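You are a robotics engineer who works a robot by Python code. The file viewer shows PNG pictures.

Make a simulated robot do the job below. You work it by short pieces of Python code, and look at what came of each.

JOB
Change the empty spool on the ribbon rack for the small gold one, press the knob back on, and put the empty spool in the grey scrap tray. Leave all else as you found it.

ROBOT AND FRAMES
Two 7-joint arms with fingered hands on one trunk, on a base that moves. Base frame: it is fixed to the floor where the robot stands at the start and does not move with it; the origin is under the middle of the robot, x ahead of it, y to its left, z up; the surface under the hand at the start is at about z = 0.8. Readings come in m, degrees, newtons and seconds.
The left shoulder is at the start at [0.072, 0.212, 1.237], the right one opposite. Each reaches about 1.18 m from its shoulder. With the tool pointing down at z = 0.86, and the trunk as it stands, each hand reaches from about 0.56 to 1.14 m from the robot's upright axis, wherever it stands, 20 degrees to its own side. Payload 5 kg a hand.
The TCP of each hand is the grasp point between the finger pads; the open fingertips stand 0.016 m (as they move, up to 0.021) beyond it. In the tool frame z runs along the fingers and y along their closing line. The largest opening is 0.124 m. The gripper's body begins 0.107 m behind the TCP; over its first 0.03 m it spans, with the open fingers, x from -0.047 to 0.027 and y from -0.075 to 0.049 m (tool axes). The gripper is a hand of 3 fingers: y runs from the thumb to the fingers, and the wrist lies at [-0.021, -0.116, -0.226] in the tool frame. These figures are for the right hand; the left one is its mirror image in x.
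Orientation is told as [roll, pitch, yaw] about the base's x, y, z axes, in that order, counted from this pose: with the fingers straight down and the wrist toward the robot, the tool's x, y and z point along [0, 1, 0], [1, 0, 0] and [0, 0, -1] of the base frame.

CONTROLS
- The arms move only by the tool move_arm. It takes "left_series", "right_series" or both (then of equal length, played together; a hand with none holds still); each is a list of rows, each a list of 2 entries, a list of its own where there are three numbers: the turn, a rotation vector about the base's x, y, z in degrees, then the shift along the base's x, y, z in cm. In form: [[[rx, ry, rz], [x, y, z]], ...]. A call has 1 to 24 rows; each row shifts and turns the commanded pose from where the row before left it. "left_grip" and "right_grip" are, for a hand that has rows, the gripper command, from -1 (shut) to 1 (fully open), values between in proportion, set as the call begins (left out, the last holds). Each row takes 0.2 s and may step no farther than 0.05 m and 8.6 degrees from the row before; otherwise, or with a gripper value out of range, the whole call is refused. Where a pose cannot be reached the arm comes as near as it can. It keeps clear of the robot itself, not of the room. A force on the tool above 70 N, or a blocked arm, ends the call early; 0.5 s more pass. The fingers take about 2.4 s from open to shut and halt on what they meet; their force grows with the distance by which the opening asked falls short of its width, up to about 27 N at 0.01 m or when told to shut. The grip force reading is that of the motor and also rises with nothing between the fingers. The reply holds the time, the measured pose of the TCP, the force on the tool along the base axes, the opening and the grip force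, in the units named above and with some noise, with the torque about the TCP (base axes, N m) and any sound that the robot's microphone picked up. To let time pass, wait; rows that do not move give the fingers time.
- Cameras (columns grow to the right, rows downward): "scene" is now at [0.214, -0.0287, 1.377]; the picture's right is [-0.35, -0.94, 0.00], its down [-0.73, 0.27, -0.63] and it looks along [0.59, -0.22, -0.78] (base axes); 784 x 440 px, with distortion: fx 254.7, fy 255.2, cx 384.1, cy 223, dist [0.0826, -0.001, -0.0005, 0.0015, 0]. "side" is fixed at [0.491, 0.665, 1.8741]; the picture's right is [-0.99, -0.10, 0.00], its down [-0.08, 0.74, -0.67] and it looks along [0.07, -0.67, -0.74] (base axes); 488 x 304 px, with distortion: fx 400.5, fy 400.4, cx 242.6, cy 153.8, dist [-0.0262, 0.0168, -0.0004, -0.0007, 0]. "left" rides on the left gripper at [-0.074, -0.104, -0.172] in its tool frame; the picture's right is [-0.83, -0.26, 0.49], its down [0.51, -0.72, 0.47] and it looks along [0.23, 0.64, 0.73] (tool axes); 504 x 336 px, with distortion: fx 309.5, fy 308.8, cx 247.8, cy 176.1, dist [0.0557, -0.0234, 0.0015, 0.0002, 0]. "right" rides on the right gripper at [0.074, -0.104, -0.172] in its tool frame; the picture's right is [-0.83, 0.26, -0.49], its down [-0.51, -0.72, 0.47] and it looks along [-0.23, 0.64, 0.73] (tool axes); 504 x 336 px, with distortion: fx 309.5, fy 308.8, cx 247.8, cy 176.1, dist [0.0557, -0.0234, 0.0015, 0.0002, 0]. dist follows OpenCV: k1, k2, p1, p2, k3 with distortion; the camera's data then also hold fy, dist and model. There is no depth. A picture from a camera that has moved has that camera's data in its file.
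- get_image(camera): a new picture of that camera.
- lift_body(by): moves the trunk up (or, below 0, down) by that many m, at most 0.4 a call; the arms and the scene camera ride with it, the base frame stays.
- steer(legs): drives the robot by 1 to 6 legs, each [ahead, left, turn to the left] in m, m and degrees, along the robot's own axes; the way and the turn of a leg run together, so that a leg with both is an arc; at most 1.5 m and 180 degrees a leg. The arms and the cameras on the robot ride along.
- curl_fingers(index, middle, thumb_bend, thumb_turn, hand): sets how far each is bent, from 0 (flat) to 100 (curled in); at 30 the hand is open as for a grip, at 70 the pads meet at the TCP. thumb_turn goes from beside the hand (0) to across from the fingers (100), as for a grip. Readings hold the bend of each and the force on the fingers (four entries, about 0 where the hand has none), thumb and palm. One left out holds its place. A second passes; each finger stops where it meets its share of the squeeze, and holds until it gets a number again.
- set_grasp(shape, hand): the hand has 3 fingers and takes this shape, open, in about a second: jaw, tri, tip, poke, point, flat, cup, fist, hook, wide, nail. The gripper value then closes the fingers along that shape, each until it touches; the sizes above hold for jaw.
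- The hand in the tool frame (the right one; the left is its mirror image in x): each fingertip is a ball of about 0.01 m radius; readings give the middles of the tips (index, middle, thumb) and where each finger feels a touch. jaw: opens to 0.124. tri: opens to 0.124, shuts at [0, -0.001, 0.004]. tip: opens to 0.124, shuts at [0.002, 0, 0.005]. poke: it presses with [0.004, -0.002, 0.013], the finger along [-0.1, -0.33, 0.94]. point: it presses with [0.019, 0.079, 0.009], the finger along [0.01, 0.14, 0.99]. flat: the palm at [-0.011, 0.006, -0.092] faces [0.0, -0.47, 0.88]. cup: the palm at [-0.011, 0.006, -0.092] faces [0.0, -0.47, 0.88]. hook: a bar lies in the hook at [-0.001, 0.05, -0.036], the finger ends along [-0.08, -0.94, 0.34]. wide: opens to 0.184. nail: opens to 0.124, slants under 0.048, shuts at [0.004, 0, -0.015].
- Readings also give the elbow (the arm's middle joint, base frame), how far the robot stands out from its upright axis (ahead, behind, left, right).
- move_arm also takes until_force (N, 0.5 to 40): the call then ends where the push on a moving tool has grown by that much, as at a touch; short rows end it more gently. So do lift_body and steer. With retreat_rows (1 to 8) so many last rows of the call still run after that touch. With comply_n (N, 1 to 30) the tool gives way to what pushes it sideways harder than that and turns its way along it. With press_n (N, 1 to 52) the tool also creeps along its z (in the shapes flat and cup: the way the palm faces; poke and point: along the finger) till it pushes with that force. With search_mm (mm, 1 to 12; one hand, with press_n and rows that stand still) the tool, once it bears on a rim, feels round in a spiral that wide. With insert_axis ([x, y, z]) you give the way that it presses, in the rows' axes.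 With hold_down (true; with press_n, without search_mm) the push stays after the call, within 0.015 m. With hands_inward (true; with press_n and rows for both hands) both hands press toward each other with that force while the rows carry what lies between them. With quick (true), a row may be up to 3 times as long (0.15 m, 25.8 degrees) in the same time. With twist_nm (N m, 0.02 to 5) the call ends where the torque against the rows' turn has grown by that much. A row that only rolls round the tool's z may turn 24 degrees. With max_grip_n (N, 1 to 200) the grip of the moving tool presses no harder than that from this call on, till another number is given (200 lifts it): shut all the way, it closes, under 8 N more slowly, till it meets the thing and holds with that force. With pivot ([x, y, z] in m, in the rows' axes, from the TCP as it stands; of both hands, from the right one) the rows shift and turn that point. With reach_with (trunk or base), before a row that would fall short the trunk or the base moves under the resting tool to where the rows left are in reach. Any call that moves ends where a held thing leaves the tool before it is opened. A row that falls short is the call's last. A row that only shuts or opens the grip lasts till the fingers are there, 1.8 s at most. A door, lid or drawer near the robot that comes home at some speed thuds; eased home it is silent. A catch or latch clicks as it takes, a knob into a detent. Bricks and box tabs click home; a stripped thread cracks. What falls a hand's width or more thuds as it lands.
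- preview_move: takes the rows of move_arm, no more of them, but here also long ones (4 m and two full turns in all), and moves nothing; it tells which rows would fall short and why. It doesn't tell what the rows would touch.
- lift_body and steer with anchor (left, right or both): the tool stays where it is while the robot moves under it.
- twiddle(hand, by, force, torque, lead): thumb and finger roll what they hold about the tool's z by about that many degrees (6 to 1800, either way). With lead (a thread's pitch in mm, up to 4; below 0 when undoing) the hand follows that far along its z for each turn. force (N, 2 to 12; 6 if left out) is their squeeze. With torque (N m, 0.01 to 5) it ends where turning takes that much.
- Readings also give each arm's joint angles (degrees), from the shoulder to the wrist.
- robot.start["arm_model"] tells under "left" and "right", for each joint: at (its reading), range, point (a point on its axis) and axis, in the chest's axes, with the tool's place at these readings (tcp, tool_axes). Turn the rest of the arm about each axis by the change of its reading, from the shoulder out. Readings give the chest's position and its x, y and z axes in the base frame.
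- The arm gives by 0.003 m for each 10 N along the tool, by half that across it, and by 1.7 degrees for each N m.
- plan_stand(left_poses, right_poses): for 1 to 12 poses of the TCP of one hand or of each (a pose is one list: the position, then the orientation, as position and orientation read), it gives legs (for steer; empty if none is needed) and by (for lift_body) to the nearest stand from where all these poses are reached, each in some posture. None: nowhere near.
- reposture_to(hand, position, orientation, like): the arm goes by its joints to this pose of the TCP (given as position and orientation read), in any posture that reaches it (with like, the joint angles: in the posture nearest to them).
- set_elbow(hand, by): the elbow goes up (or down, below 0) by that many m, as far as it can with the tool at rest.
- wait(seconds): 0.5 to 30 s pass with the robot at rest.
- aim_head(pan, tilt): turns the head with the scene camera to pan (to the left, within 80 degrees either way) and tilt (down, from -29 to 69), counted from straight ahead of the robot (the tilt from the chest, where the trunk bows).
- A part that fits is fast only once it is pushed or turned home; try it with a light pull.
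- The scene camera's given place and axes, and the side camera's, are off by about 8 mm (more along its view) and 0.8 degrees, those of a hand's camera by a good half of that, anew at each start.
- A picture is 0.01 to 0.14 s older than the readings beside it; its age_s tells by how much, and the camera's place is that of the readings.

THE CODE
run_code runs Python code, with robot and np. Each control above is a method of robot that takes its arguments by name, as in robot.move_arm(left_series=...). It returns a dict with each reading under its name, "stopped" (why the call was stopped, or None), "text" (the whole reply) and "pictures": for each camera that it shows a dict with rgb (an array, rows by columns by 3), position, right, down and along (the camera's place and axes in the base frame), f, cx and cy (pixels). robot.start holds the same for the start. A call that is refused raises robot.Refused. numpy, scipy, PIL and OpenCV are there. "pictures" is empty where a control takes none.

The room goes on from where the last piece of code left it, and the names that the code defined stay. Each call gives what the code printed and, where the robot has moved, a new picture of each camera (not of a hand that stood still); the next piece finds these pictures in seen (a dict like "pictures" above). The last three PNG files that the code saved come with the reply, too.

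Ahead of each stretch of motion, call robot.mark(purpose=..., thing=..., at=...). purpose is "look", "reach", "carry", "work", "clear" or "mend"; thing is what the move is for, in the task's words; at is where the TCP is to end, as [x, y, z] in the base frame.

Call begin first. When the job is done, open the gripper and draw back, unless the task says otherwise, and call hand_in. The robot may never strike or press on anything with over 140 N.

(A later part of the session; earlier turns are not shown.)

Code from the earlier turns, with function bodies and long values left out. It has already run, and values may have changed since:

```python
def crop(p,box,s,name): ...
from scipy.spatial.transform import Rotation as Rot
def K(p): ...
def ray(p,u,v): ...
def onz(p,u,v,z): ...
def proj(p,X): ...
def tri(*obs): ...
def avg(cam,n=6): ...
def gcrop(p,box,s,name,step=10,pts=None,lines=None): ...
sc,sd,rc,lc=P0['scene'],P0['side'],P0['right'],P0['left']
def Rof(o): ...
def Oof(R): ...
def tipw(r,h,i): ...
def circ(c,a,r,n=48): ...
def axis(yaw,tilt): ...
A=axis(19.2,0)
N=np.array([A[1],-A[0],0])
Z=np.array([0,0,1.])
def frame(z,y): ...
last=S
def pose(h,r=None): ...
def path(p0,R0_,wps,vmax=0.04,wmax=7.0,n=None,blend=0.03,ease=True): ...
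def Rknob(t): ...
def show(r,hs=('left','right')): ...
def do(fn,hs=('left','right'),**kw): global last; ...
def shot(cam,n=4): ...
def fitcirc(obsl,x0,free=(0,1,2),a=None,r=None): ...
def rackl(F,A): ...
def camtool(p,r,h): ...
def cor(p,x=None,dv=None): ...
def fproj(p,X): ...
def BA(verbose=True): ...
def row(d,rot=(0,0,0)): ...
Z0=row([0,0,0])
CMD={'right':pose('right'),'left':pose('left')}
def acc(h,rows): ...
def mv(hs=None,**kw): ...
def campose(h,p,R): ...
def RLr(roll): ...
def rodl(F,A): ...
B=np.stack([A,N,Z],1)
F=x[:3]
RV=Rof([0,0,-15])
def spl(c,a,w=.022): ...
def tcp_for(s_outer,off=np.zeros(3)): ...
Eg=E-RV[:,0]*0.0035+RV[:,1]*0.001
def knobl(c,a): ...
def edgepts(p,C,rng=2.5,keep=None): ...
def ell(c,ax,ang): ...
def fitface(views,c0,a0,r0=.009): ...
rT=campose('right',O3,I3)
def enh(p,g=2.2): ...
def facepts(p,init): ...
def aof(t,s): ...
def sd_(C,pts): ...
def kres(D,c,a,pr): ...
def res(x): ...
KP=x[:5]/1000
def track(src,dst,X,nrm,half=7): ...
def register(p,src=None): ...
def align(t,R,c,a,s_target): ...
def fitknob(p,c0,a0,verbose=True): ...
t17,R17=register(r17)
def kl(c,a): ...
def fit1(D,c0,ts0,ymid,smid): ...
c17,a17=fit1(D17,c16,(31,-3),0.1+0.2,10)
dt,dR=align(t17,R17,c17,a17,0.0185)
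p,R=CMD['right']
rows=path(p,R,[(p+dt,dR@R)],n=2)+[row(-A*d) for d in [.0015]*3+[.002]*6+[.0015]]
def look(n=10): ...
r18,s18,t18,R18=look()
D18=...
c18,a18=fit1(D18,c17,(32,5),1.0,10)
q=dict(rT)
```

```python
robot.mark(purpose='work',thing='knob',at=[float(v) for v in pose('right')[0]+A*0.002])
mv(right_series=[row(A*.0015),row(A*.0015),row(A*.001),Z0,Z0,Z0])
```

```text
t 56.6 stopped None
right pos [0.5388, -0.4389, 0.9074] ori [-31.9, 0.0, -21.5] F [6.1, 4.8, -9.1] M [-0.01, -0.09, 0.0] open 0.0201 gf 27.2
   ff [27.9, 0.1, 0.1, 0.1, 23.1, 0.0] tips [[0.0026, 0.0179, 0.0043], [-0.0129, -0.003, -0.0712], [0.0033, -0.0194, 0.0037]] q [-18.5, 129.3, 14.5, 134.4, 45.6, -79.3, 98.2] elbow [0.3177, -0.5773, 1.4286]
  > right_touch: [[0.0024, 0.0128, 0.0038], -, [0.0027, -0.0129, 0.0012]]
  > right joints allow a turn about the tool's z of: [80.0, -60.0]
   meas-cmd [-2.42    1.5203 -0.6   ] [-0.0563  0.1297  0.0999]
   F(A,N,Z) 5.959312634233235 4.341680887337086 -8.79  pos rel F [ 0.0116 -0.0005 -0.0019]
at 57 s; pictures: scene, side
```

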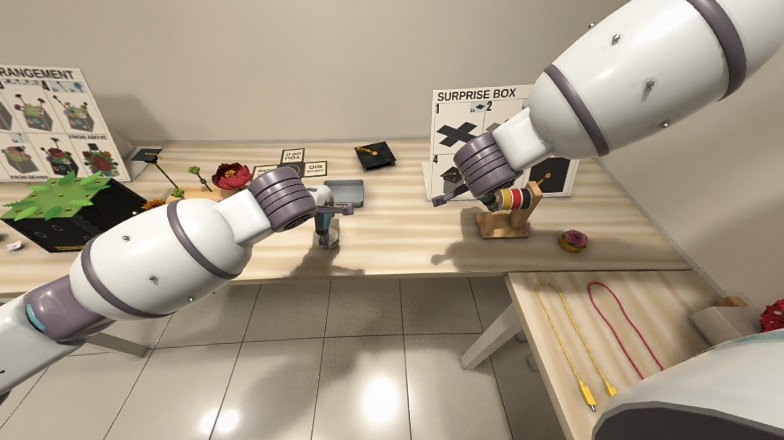

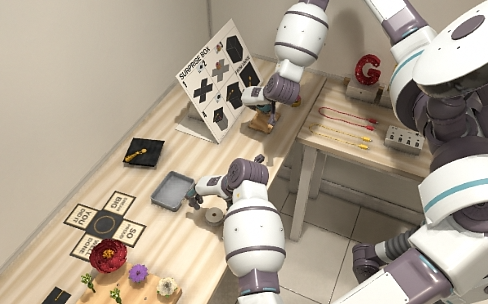

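```python
robot.mark(purpose='work',thing='knob',at=[float(v) for v in pose('right')[0]+A*0.004-Z*.002])
mv(right_series=[row(A*.0014-Z*.0008+N*.0003)]*3+[Z0,Z0,Z0])
r20,s20,t20,R20=look()
```

```text
t 57.9 stopped None
right pos [0.5397, -0.4382, 0.9066] ori [-31.8, -0.1, -22.1] F [-0.3, 0.1, -6.9] M [-0.01, -0.04, -0.09] open 0.0198 gf 27.5
   ff [22.7, 0.1, 0.0, 0.0, 23.0, 0.1] tips [[0.0016, 0.0165, 0.0049], [-0.0129, -0.003, -0.0712], [0.0, -0.02, 0.0032]] q [-19.3, 129.7, 15.1, 134.0, 46.0, -79.5, 98.5] elbow [0.325, -0.5762, 1.4244]
  > right_touch: [[0.0, 0.0114, 0.0032], -, [0.0002, -0.0134, 0.0016]]
  > right joints allow a turn about the tool's z of: [80.0, -60.0]
   meas-cmd [-3.7512 -1.4501  1.    ] [ 0.   0.  -0.5]
   F(A,N,Z) 0.5473160590379563 -0.22236261268288854 -5.71  pos rel F [ 0.0125  0.0001 -0.0027]
reg 7 [ 0.2709 -0.0224  0.2431] [ 0.0119  0.1361 -0.0487] 0.24
at 58 s; pictures: scene, side, a.png, b.png
```

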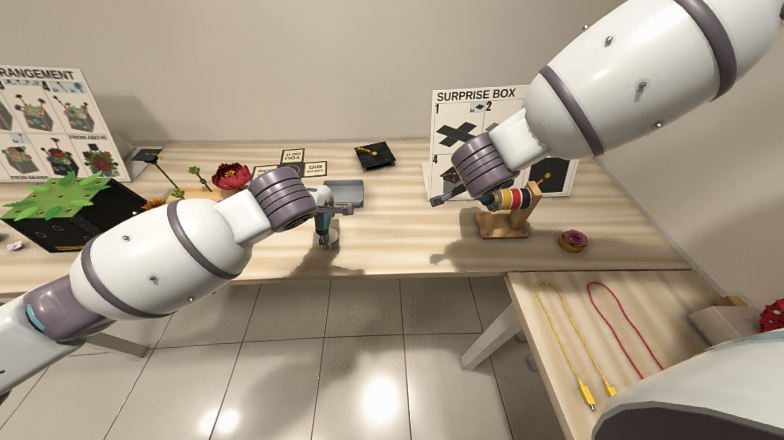

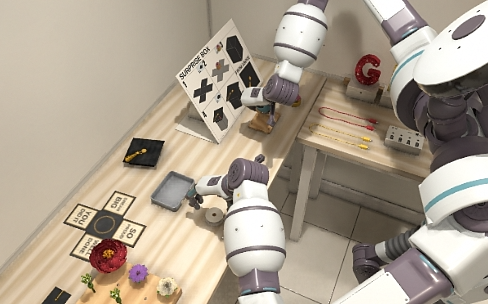

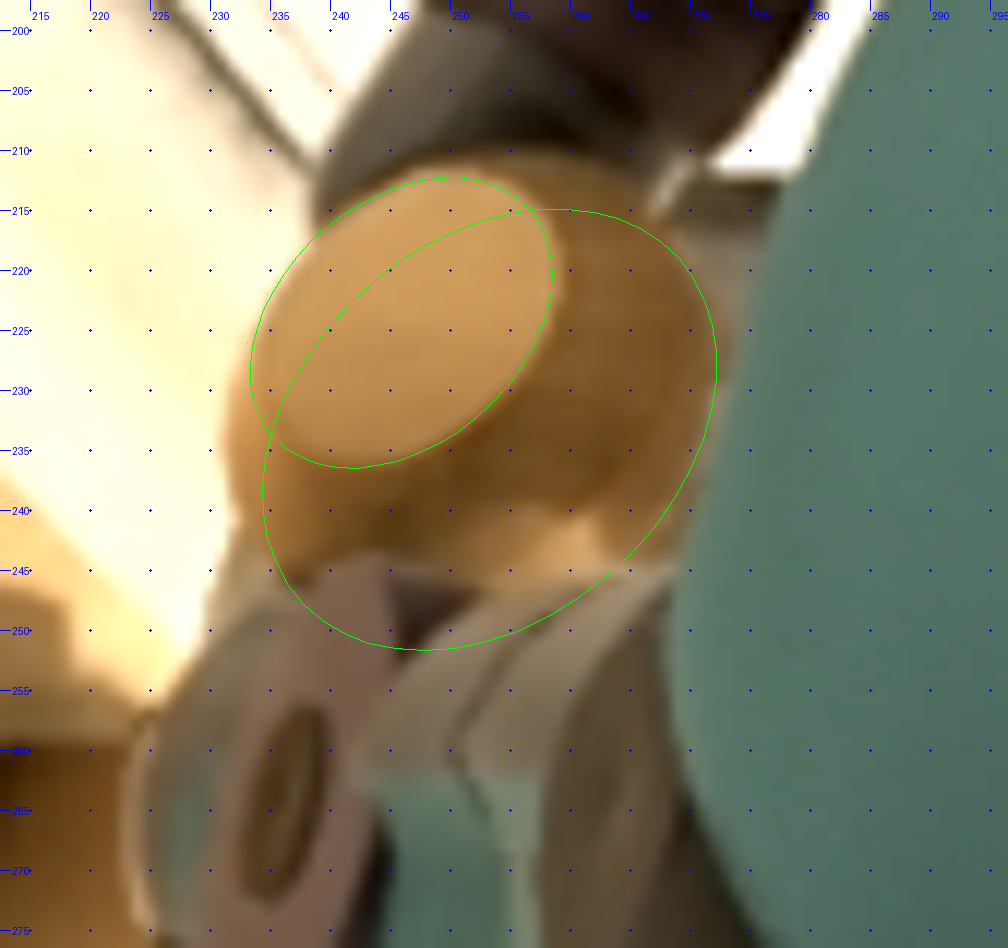

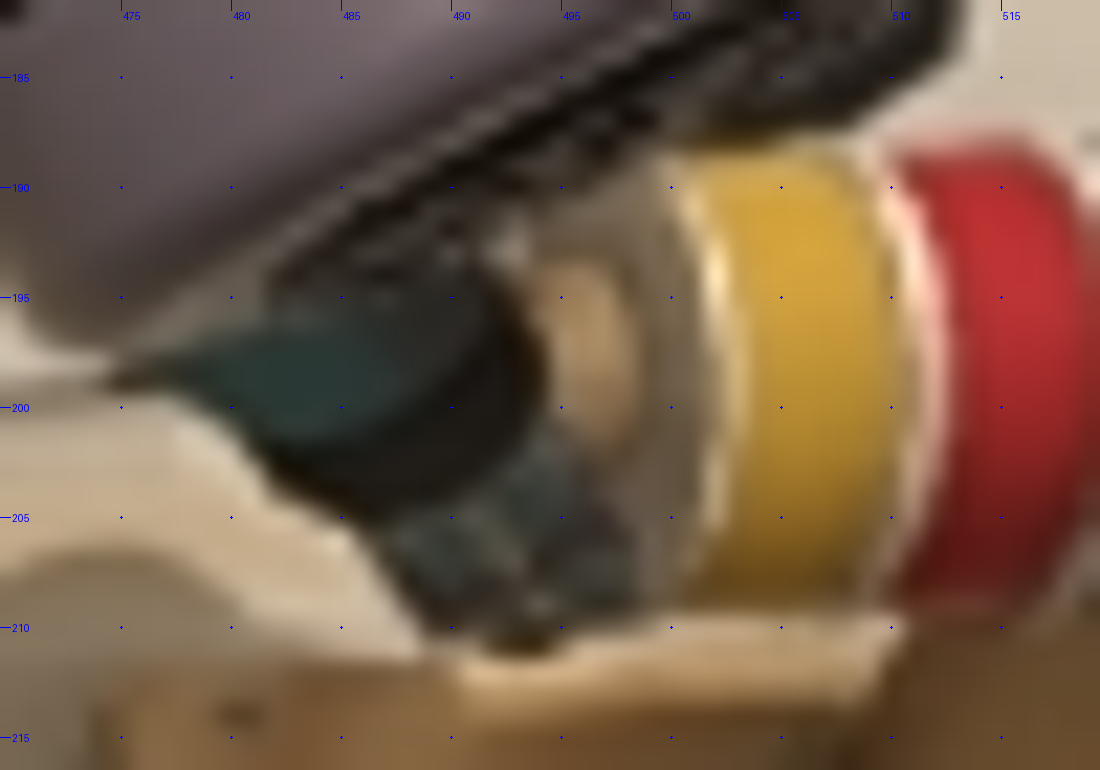

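```python
robot.mark(purpose='work',thing='knob',at=[float(v) for v in pose('right')[0]+A*0.002])
mv(right_series=[row(A*.001)]*2+[Z0,Z0,Z0])
r21,s21,t21,R21=look()
```

```text
t 59.0 stopped None
right pos [0.5402, -0.4371, 0.9059] ori [-31.8, -0.2, -22.1] F [-1.5, -2.2, -6.8] M [-0.01, -0.03, -0.09] open 0.0194 gf 27.1
   ff [22.4, 0.0, 0.0, 0.1, 22.5, 0.0] tips [[0.0026, 0.0171, 0.0046], [-0.0129, -0.003, -0.0712], [-0.0012, -0.0201, 0.0026]] q [-19.6, 129.8, 15.3, 134.0, 46.1, -79.7, 98.7] elbow [0.3241, -0.5705, 1.4267]
  > right_touch: [[0.0021, 0.0105, 0.003], -, [-0.0014, -0.0129, 0.0006]]
  > right joints allow a turn about the tool's z of: [80.0, -60.0]
   meas-cmd [-3.9089 -2.2389  0.3   ] [-0.0372 -0.0928 -0.5   ]
   F(A,N,Z) -2.600347544575054 -0.2910200120652972 -6.57  pos rel F [ 0.0138  0.0002 -0.0034]
reg 7 [ 0.2264 -0.3038  0.6452] [ 0.0854 -0.0177 -0.0545] 0.22
at 59 s; pictures: scene, side, a.png, b.png
```

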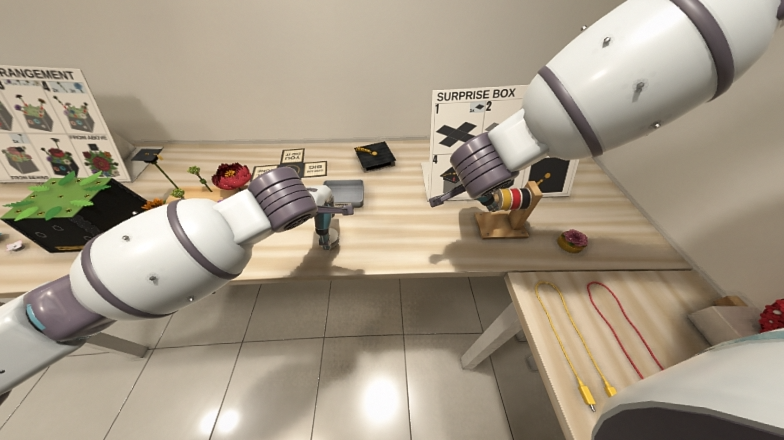

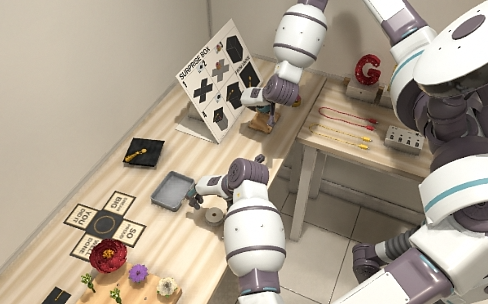

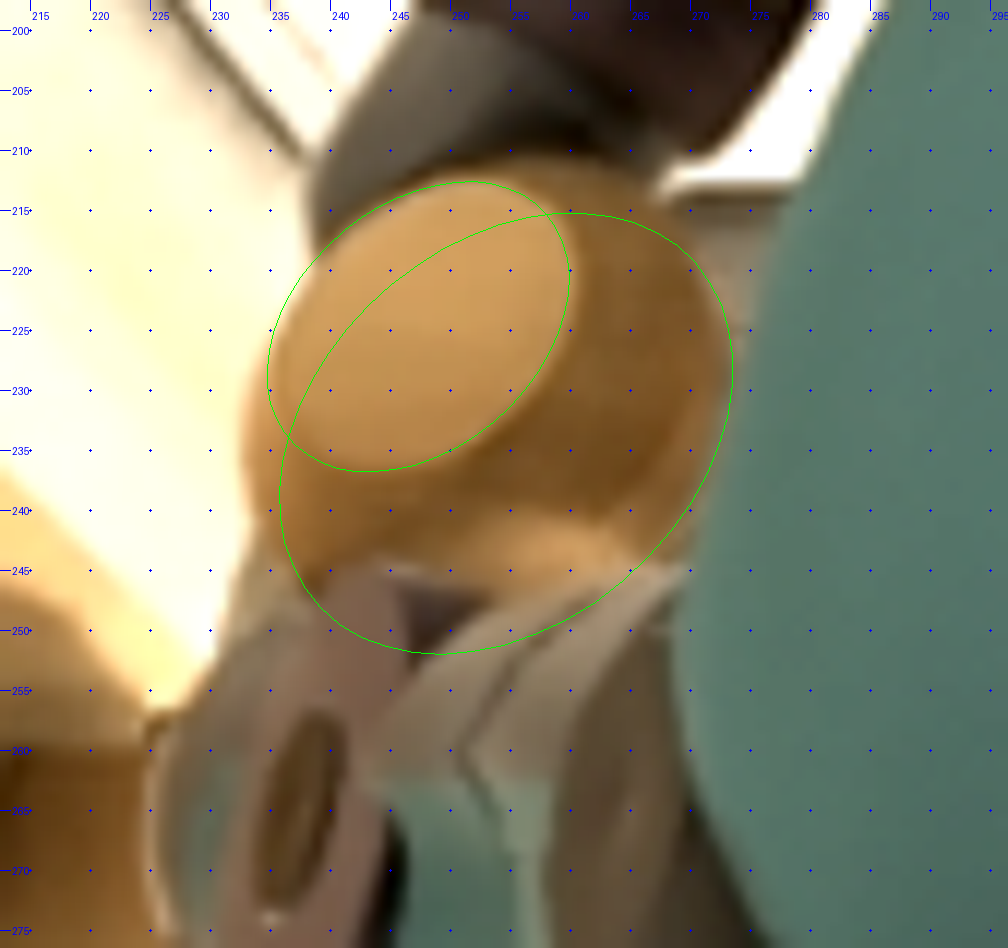

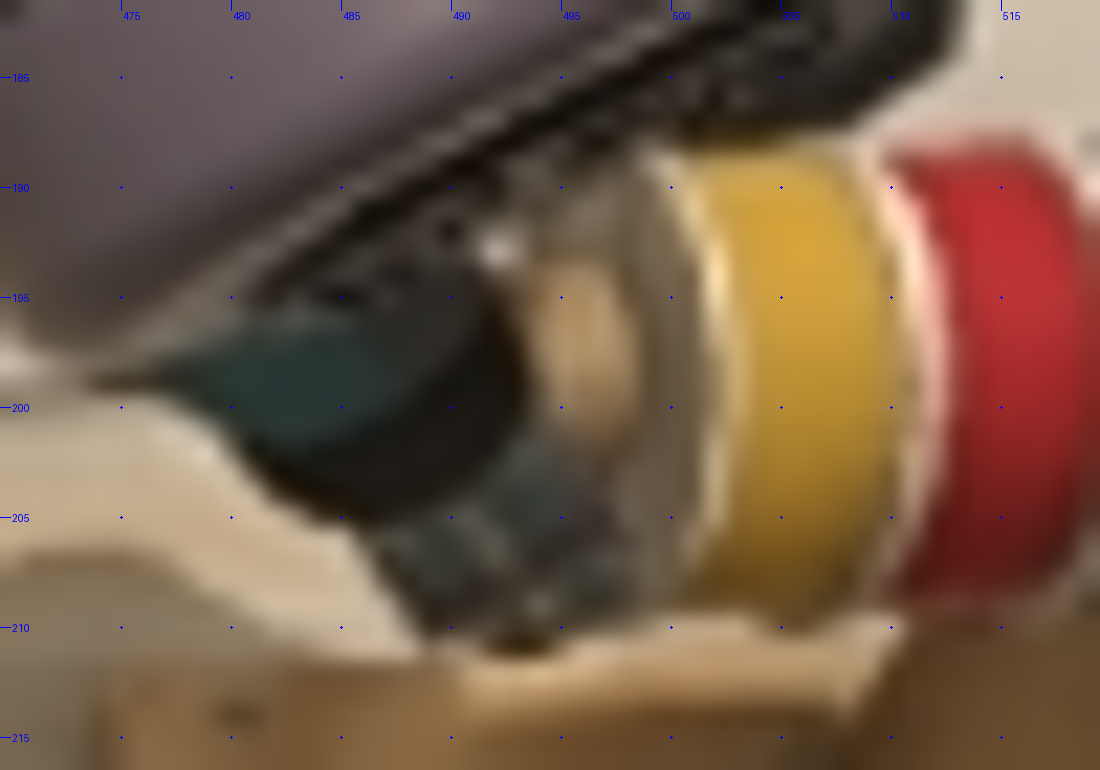

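```python
p,R=CMD['right']
END=np.array([0.48,-0.49,1.05])
robot.mark(purpose='clear',thing='knob',at=[float(v) for v in END])
mv(right_series=[Z0],right_grip=-0.1)
rows=path(p,R,[(p-R[:,2]*0.07,R),(END,Rknob(5))],vmax=0.03,blend=0.025)
mv(right_series=rows,right_grip=1)
r22=shot('right',6);s22=shot('scene',6);d22=shot('side',6);l22=shot('left',6)
gcrop(cor(l22),(180,25,340,165),7,'a.png')
gcrop(cor(d22),(140,160,205,220),16,'b.png',5)
gcrop(cor(r22),(60,150,260,330),6,'c.png')
```

```text
t 61.6 stopped None
right pos [0.5405, -0.4374, 0.9045] ori [-31.8, -0.2, -22.2] F [0.0, 0.3, -0.2] M [-0.02, 0.02, 0.01] open 0.0537 gf 0.0
   ff [0.1, 0.0, 0.0, 0.0, 0.0, 0.0] tips [[-0.001, 0.0366, 0.0055], [-0.0127, -0.0041, -0.0563], [0.0002, -0.0394, 0.0046]] q [-19.7, 129.8, 15.3, 133.8, 46.0, -79.7, 98.9] elbow [0.325, -0.5736, 1.4234]
  > right joints allow a turn about the tool's z of: [80.0, -60.0]
   meas-cmd [-3.6089 -2.5389 -1.1   ] [-0.0373 -0.0928 -0.6   ]
   F(A,N,Z) 0.3661063867628286 -0.5298736769943061 -1.5  pos rel F [ 0.0136  0.0006 -0.0048]
t 64.4 stopped None
right pos [0.4776, -0.4912, 1.0524] ori [-4.9, -0.3, -19.5] F [-0.1, 0.5, 0.2] M [0.04, 0.01, -0.01] open 0.1119 gf 0.1
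   ff [0.0, 0.0, 0.0, 0.0, 0.0, 0.0] tips [[0.0002, 0.0702, 0.003], [-0.0127, -0.0041, -0.0563], [-0.001, -0.071, 0.0019]] q [50.9, 122.2, -34.2, 140.2, 62.6, -49.3, 72.8] elbow [0.0035, -0.6252, 1.4661]
  > right joints allow a turn about the tool's z of: [120.0, -30.0]
   meas-cmd [-2.4 -1.2  2.4] [-0.0051 -0.3162 -0.2997]
   F(A,N,Z) 0.43930152044488224 -0.25887096039303975 0.2  pos rel F [-0.0579 -0.0411  0.1431]
at 68 s; pictures: scene, right, side, a.png, b.png, c.png
```

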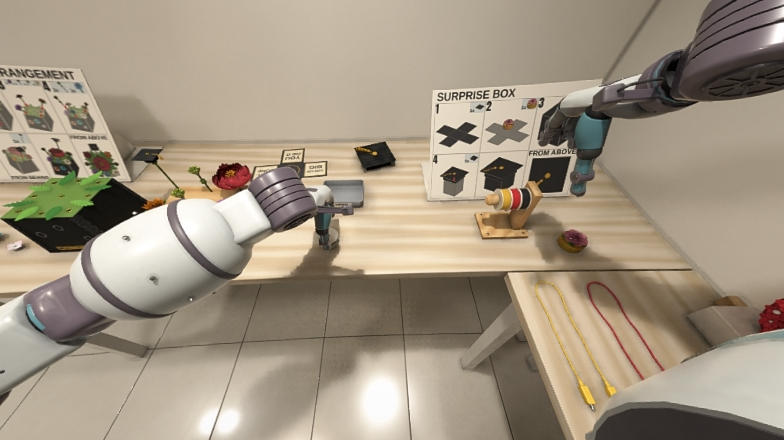

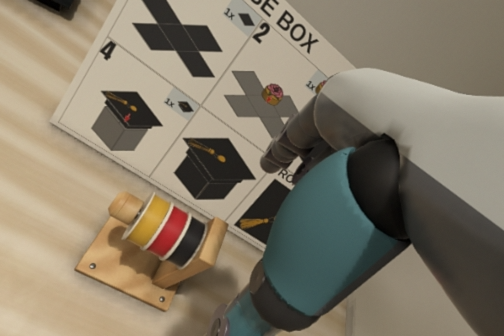

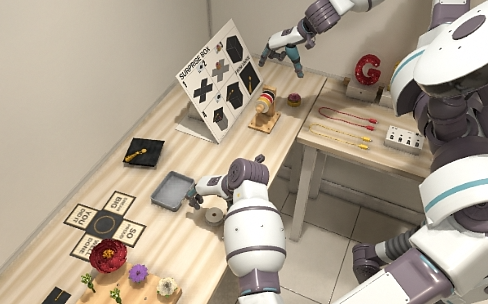

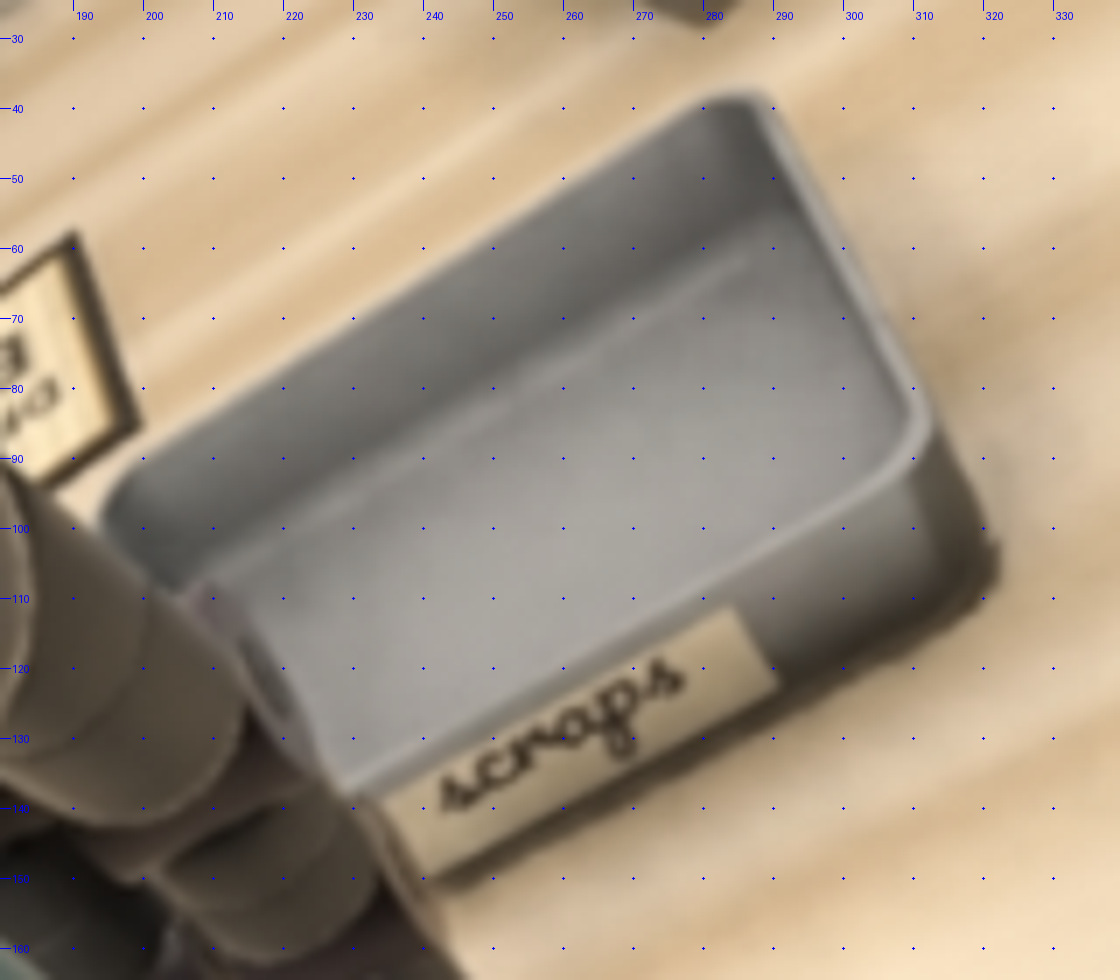

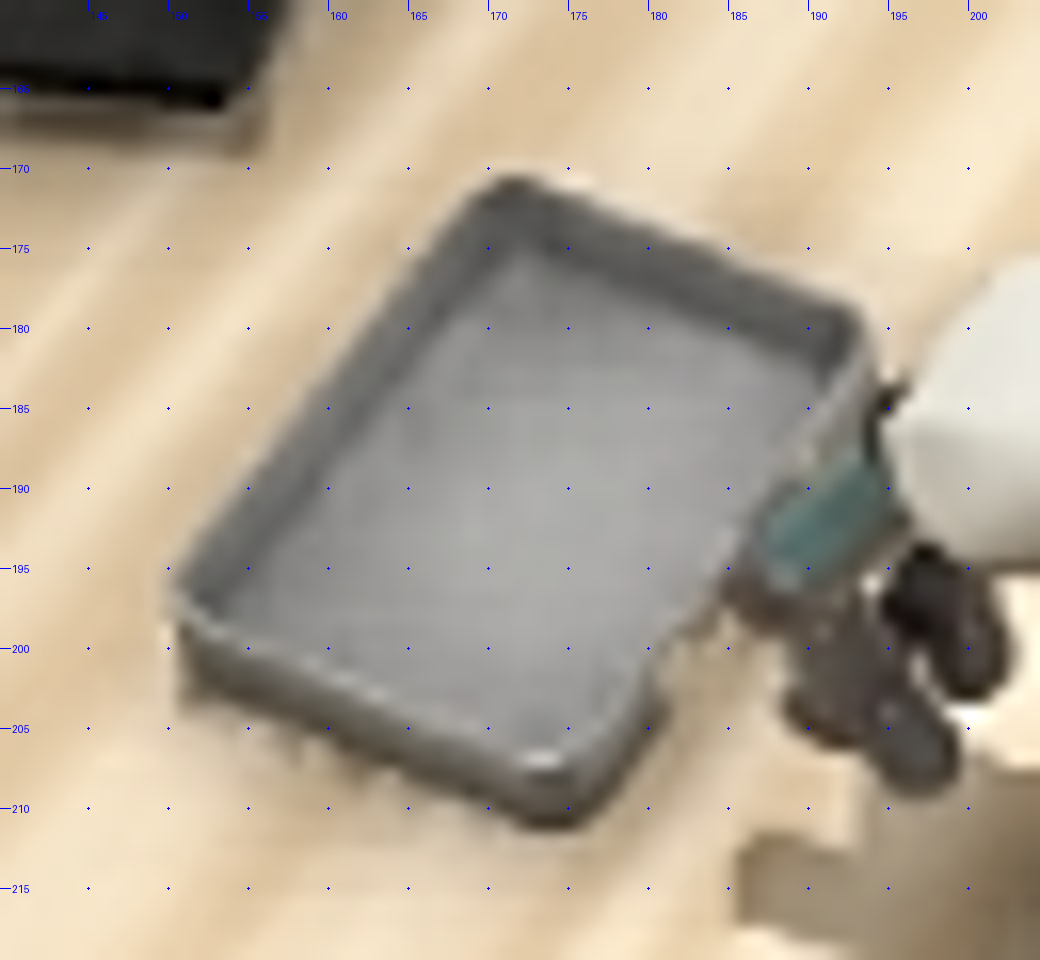

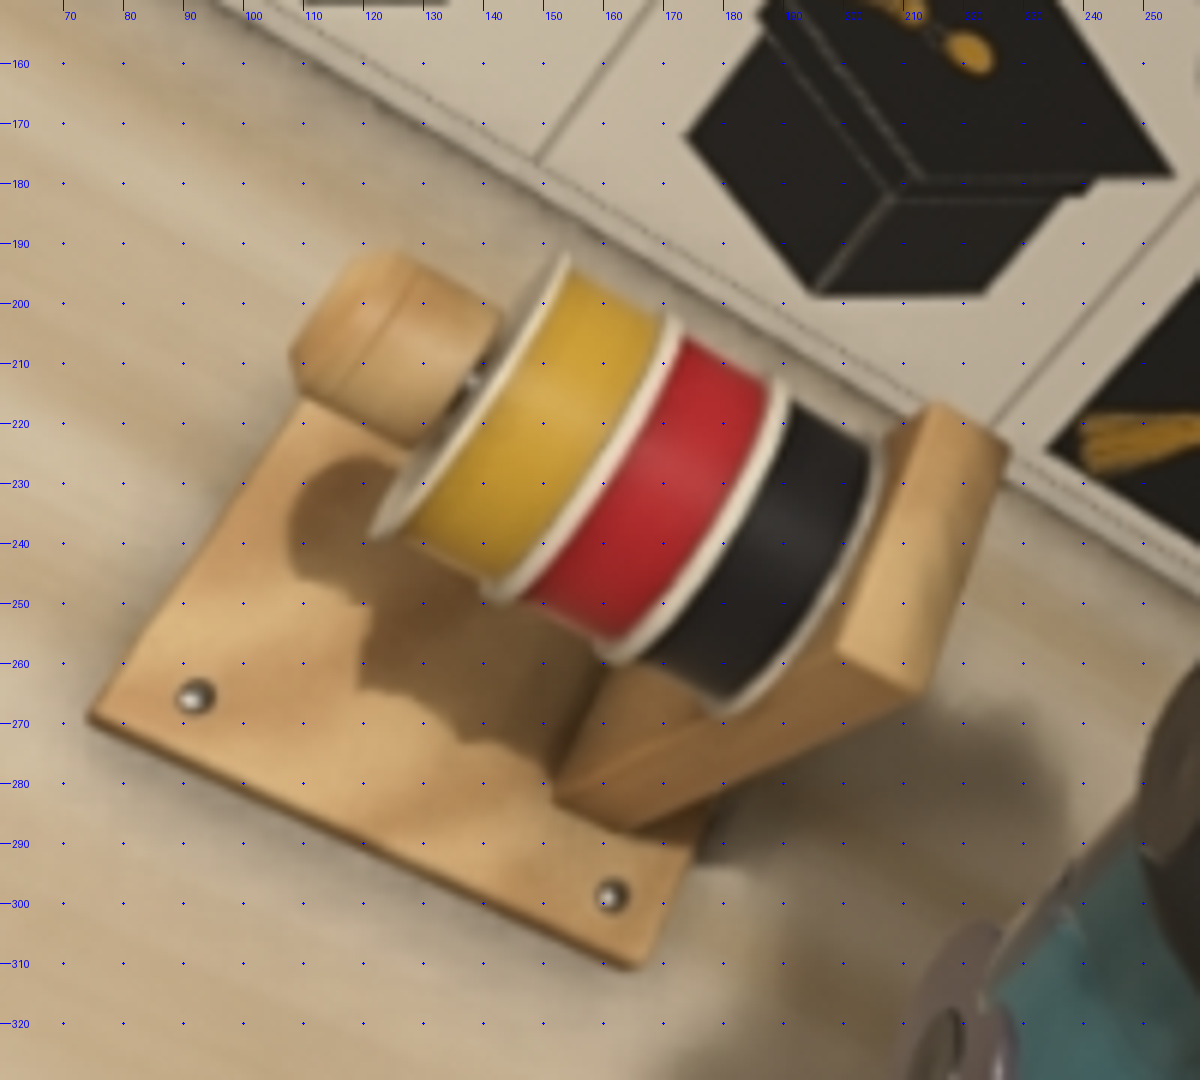

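```python
register(r22)
e0=F+A*(0.0026+.0235)+Z*.0007
gcrop(cor(r22),(95,180,175,250),12,'a.png',lines=kl(e0,A))
gcrop(cor(rc),(110,170,190,240),12,'b.png',lines=kl(e0,A))
for a,b in [((286,34.5),(170.7,169.3)),((314.5,88),(194.5,179)),((191,95),(149.3,197.5))]: print(*tri((cor(l22),*a),(cor(d22),*b)))
for z in [0.828]:
    C=np.array([onz(cor(d22),*uv,z) for uv in [(170.7,169.3),(194.5,179),(175,208.5),(149.3,197.5)]]);print(C,C.mean(0),(C-C.mean(0))@B)
    C2=np.array([onz(cor(l22),*uv,z) for uv in [(286,34.5),(314.5,88),(191,95)]]);print(C2,(C2[1]+C2[2])/2)
    C3=np.array([onz(cor(sc),*uv,z) for uv in [(323.3,179.5),(362.8,179.3),(362.3,201.3),(320,202)]]);print(C3.mean(0))
print('empty',onz(cor(l22),261,249,0.822))
TC=(C.mean(0)+(C2[1]+C2[2])/2)/2
for yaw in [-70,-90,-109]:
    Rt=Rof([0,0,yaw]);Tg=np.array([TC[0],TC[1],0.82])
    rows=path(Eg+Z*.04,RV,[(Eg+Z*.07,Rof([0,0,-25])),(Tg+Z*.06,Rt),(Tg,Rt)]);print(yaw,len(rows),robot.preview_move(left_series=rows)['text'])
```

```text
reg 5 [-0.1219 -0.2611  0.1898] [0.0441 0.0945 0.0183] 0.31
[ 0.8232 -0.1843  0.8286] [0.0002, 0.0002]
[ 0.735  -0.1526  0.8258] [0.0001, 0.0001]
[ 0.8668 -0.0625  0.8282] [0.0017, 0.0017]
[[ 0.8234 -0.1846  0.828 ]
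 [ 0.7346 -0.151   0.828 ]
 [ 0.7742 -0.0272  0.828 ]
 [ 0.8659 -0.0607  0.828 ]] [ 0.7995 -0.1059  0.828 ] [[-0.0665  0.0485  0.    ]
 [-0.064  -0.0465  0.    ]
 [ 0.066  -0.0498  0.    ]
 [ 0.0645  0.0478  0.    ]]
[[ 0.8244 -0.1849  0.828 ]
 [ 0.7326 -0.1515  0.828 ]
 [ 0.8696 -0.0636  0.828 ]] [ 0.8011 -0.1076  0.828 ]
[ 0.8001 -0.1062  0.828 ]
empty [ 0.6489 -0.0264  0.822 ]
-70 11 every row is in reach
left fingertips at the last pose, as now bent (base frame): [[0.808, -0.158, 0.815], [0.832, -0.15, 0.815], [0.781, -0.057, 0.816]]
-90 14 every row is in reach
left fingertips at the last pose, as now bent (base frame): [[0.79, -0.158, 0.815], [0.815, -0.158, 0.815], [0.799, -0.054, 0.816]]
-109 17 every row is in reach
left fingertips at the last pose, as now bent (base frame): [[0.774, -0.152, 0.815], [0.798, -0.16, 0.815], [0.817, -0.057, 0.816]]
at 71 s; pictures: scene, side, a.png, b.png
```

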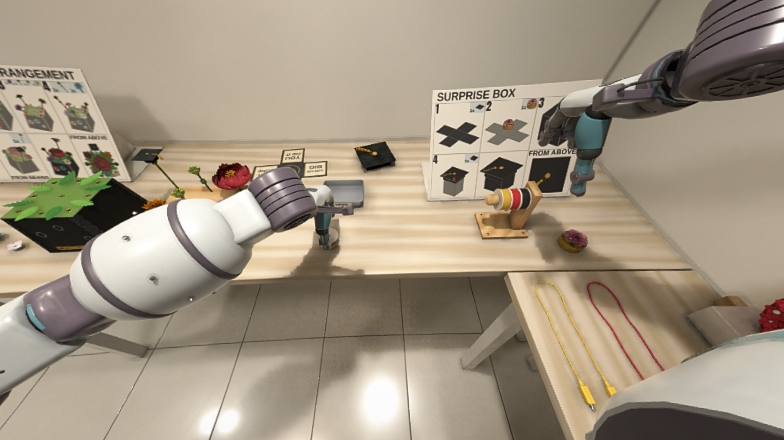

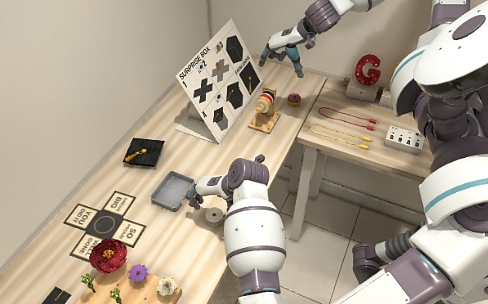

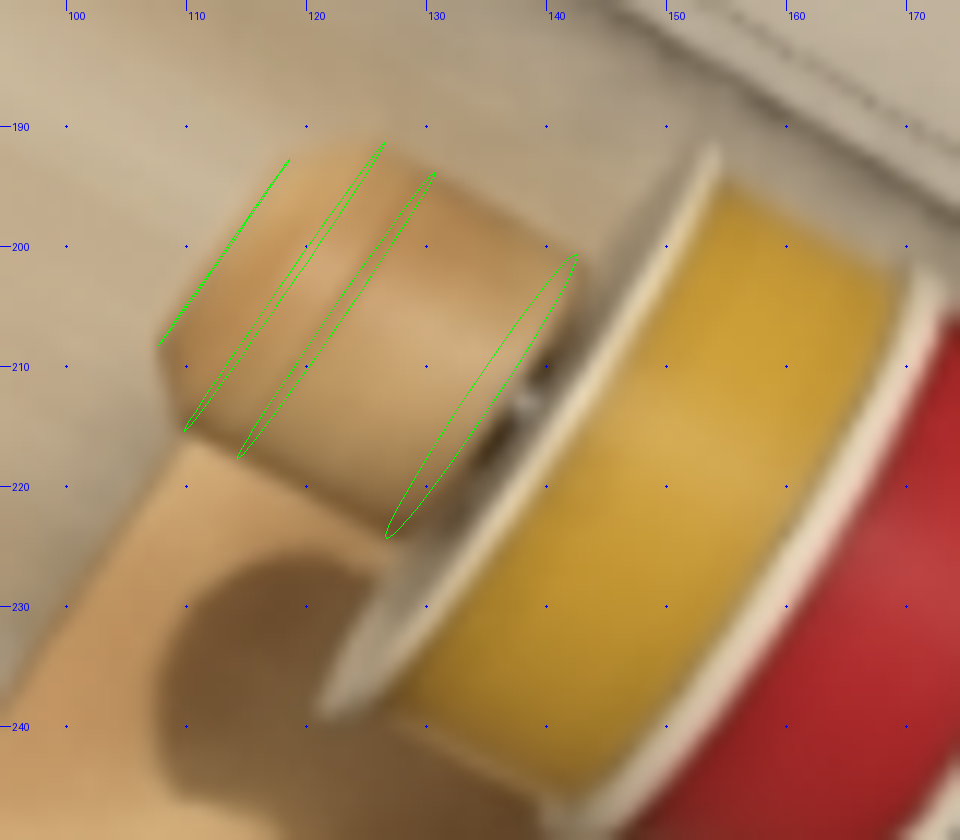

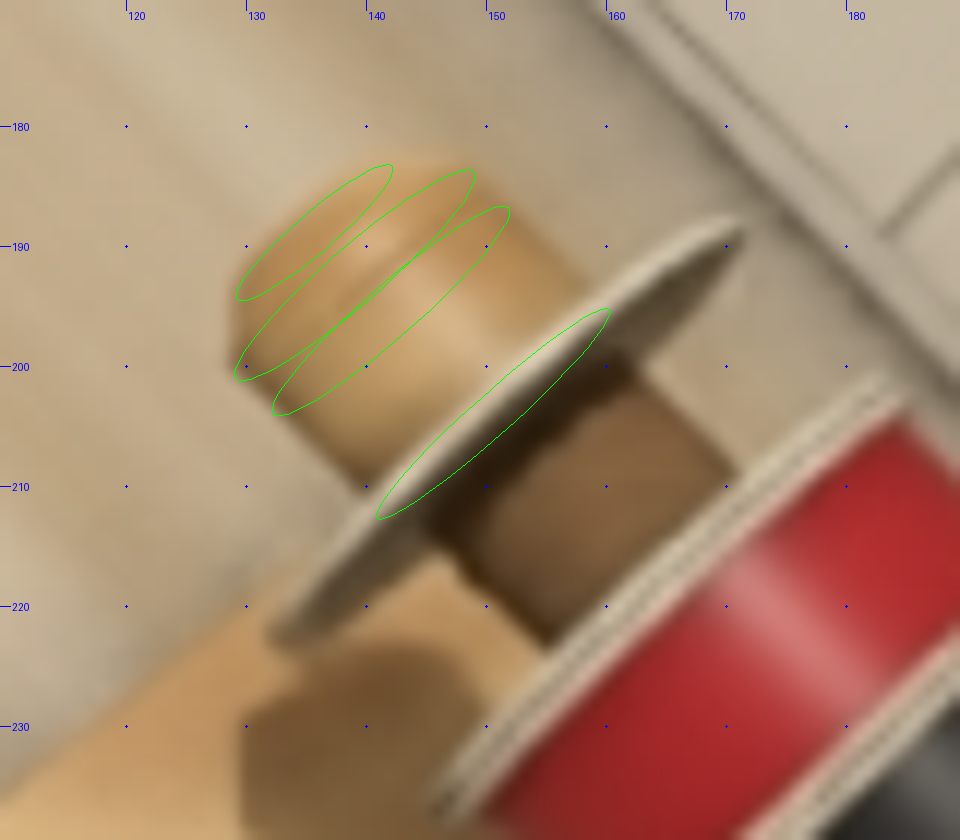

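```python
E=np.array([0.6492,-0.026,0.822]);Eg=E-RV[:,0]*0.0035+RV[:,1]*0.001;Eg[2]=0.818
robot.mark(purpose='reach',thing='empty spool',at=[float(v) for v in Eg])
mv(left_series=path(*CMD['left'],[(Eg,RV)],vmax=0.015),left_grip=0.2)
mv(left_series=[Z0]*5,left_grip=-1,max_grip_n=10)
l23=shot('left',4)
gcrop(cor(l23),(180,160,340,336),5,'a.png',lines=spl(E,Z))
```

```text
t 72.2 stopped None
left pos [0.6486, -0.0297, 0.8187] ori [0.0, 0.1, -15.1] F [0.3, -0.7, -0.2] M [0.02, 0.0, 0.02] open 0.0755 gf 0.1
   ff [0.0, 0.1, 0.0, 0.0, 0.0, 0.2] tips [[-0.0095, 0.0467, 0.0046], [0.0163, 0.0468, 0.0043], [0.0001, -0.0478, 0.0033]] q [82.2, 33.3, -75.3, 117.0, 28.6, -80.4, 63.4] elbow [0.4196, 0.4454, 1.0041]
  > left joints allow a turn about the tool's z of: [230.0, -100.0]
   meas-cmd [-0.6601 -0.0604  0.7   ] [ 0.026   0.0966 -0.1   ]
   F(A,N,Z) -0.5624034651446618 0.5135195637882526 -0.2  pos rel F [ 0.4341 -0.0314 -0.0906]
t 74.6 stopped None
left pos [0.6486, -0.0297, 0.8189] ori [0.0, 0.0, -15.1] F [0.3, -0.7, -0.4] M [0.03, -0.02, -0.04] open 0.0385 gf 10.3
   ff [6.2, 4.6, 0.1, 0.1, 11.0, 0.1] tips [[-0.0088, 0.0249, 0.0037], [0.016, 0.0277, 0.0047], [0.0001, -0.0304, 0.0029]] q [82.2, 33.3, -75.3, 117.0, 28.6, -80.4, 63.4] elbow [0.4196, 0.4454, 1.0041]
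  > left_touch: [[-0.0074, 0.0226, -0.0007], [0.011, 0.0265, 0.0126], [0.0006, -0.0267, -0.0015]]
  > left joints allow a turn about the tool's z of: [230.0, -100.0]
   meas-cmd [-0.6601 -0.0604  0.9   ] [-0.  -0.  -0.1]
   F(A,N,Z) -0.04764105421165674 -0.015176625237581103 0.05  pos rel F [ 0.4341 -0.0314 -0.0904]
at 75 s; pictures: scene, left, side, a.png
```

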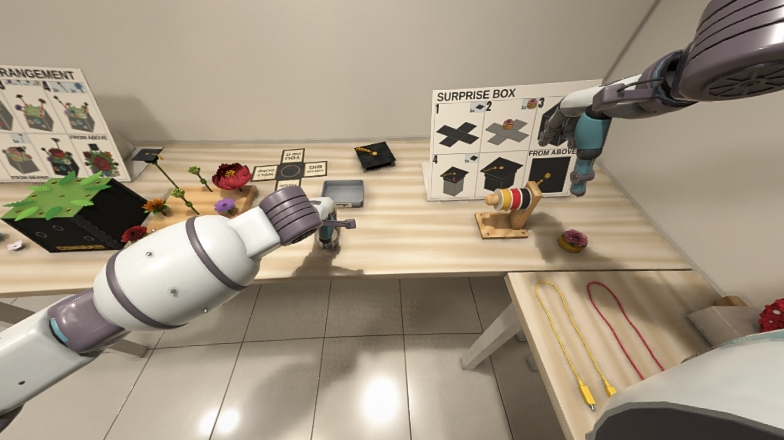

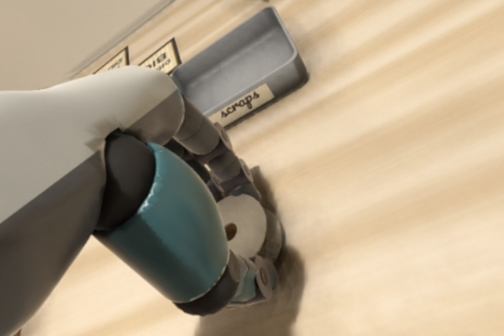

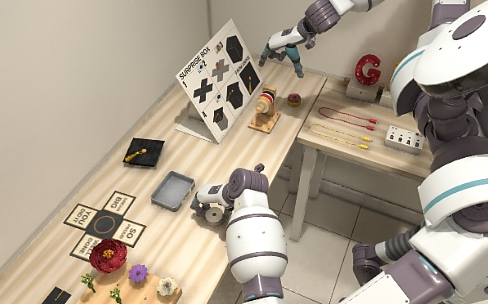

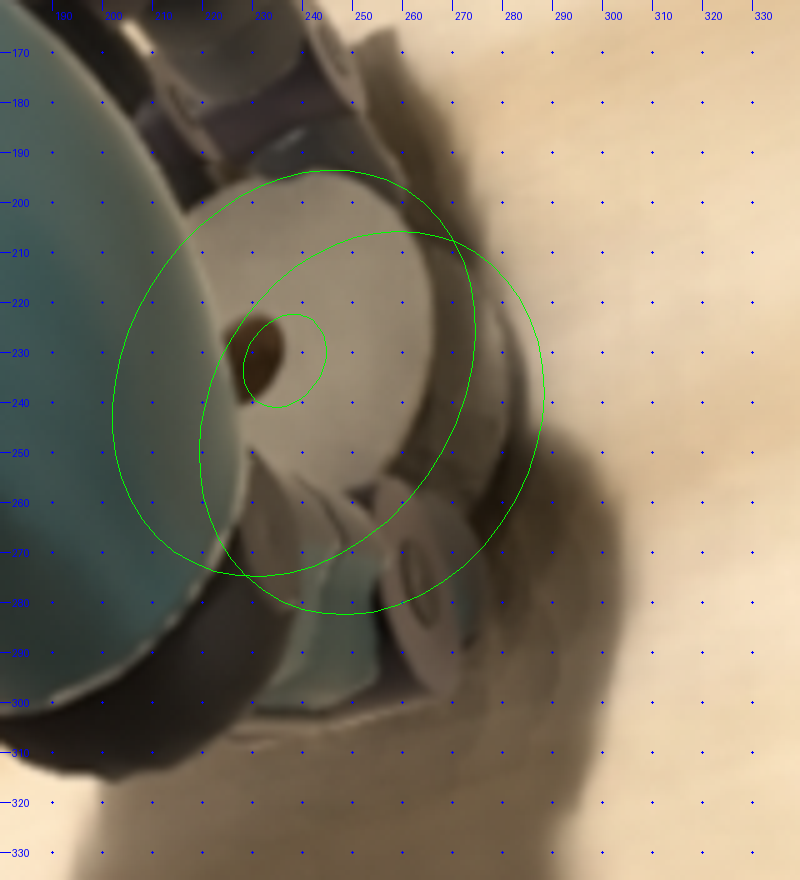

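```python
RT=Rof([0,0,-102]);Tg=np.array([0.8002,-0.1063,0.819])-RT[:,0]*0.004
robot.mark(purpose='carry',thing='empty spool',at=[float(v) for v in Tg])
p0=CMD['left'][0]
rows=path(*CMD['left'],[(p0+Z*.06,Rof([0,0,-28])),(Tg+Z*.055,Rof([0,0,-97])),(Tg+Z*.014,RT)],vmax=0.03,wmax=7.5,blend=0.02)
pv=robot.preview_move(left_series=rows)['text'];print(len(rows),pv)
assert pv.startswith('every row')
mv(left_series=rows)
mv(left_series=[row(-Z*d) for d in [.005,.004,.003,.002,.002,.002]],until_force=2.5)
l24=shot('left',4);d24=shot('side',4)
gcrop(cor(l24),(130,110,390,336),4,'a.png',0)
gcrop(cor(d24),(140,160,205,220),14,'b.png',0)
```

```text
14 every row is in reach
left fingertips at the last pose, as now bent (base frame): [[0.782, -0.128, 0.829], [0.805, -0.136, 0.828], [0.802, -0.075, 0.83]]
t 78.8 stopped None
left pos [0.7961, -0.1055, 0.8337] ori [0.3, 0.1, -102.1] F [-0.7, -0.6, -0.5] M [0.02, 0.02, 0.02] open 0.0385 gf 10.2
   ff [6.5, 5.1, 0.0, 0.0, 11.2, 0.1] tips [[-0.0088, 0.0249, 0.0037], [0.016, 0.0277, 0.0047], [0.0001, -0.0304, 0.0029]] q [95.5, 15.0, -72.9, 64.9, 97.8, -70.3, -60.9] elbow [0.5132, 0.3001, 1.0736]
  > left_touch: [[-0.0068, 0.0237, -0.0013], [0.0111, 0.0256, 0.0134], [0.002, -0.027, -0.0009]]
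  > left joints allow a turn about the tool's z of: [80.0, -220.0]
   meas-cmd [-0.1874 -0.0316  0.7   ] [ 0.0352 -0.3143 -0.1003]
   F(A,N,Z) -0.7968324748594969 -0.46374347112308684 -0.5  pos rel F [ 0.4111  0.1328 -0.0756]
t 80.5 stopped stopped in row 6 (left hand): the force on the tool changed by as much as was asked; the commanded pose now lies on the row's line, as far along as the tool got
left pos [0.796, -0.1046, 0.8205] ori [0.3, 0.2, -102.0] F [-0.7, -0.8, 0.0] M [0.0, -0.05, 0.0] open 0.0381 gf 10.2
   ff [6.9, 5.8, 0.1, 0.0, 11.5, 0.0] tips [[-0.0088, 0.0249, 0.0037], [0.016, 0.0277, 0.0047], [0.0001, -0.0304, 0.0029]] q [94.6, 14.7, -72.8, 64.4, 97.2, -69.8, -61.6] elbow [0.5115, 0.2994, 1.0645]
  > left_touch: [[-0.0067, 0.0228, 0.0001], [0.0164, 0.0252, 0.011], [0.0009, -0.0264, -0.0006]]
  > left joints allow a turn about the tool's z of: [70.0, -220.0]
  > stopped in row 6 (left hand): the force on the tool changed by as much as was asked; the commanded pose now lies on the row's line, as far along as the tool got
   meas-cmd [0. 0. 0.] [0. 0. 0.]
   F(A,N,Z) -0.9857077489069932 -0.39797014177537016 0.0  pos rel F [ 0.4119  0.1324 -0.0888]
at 82 s; pictures: scene, left, side, a.png, b.png
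```

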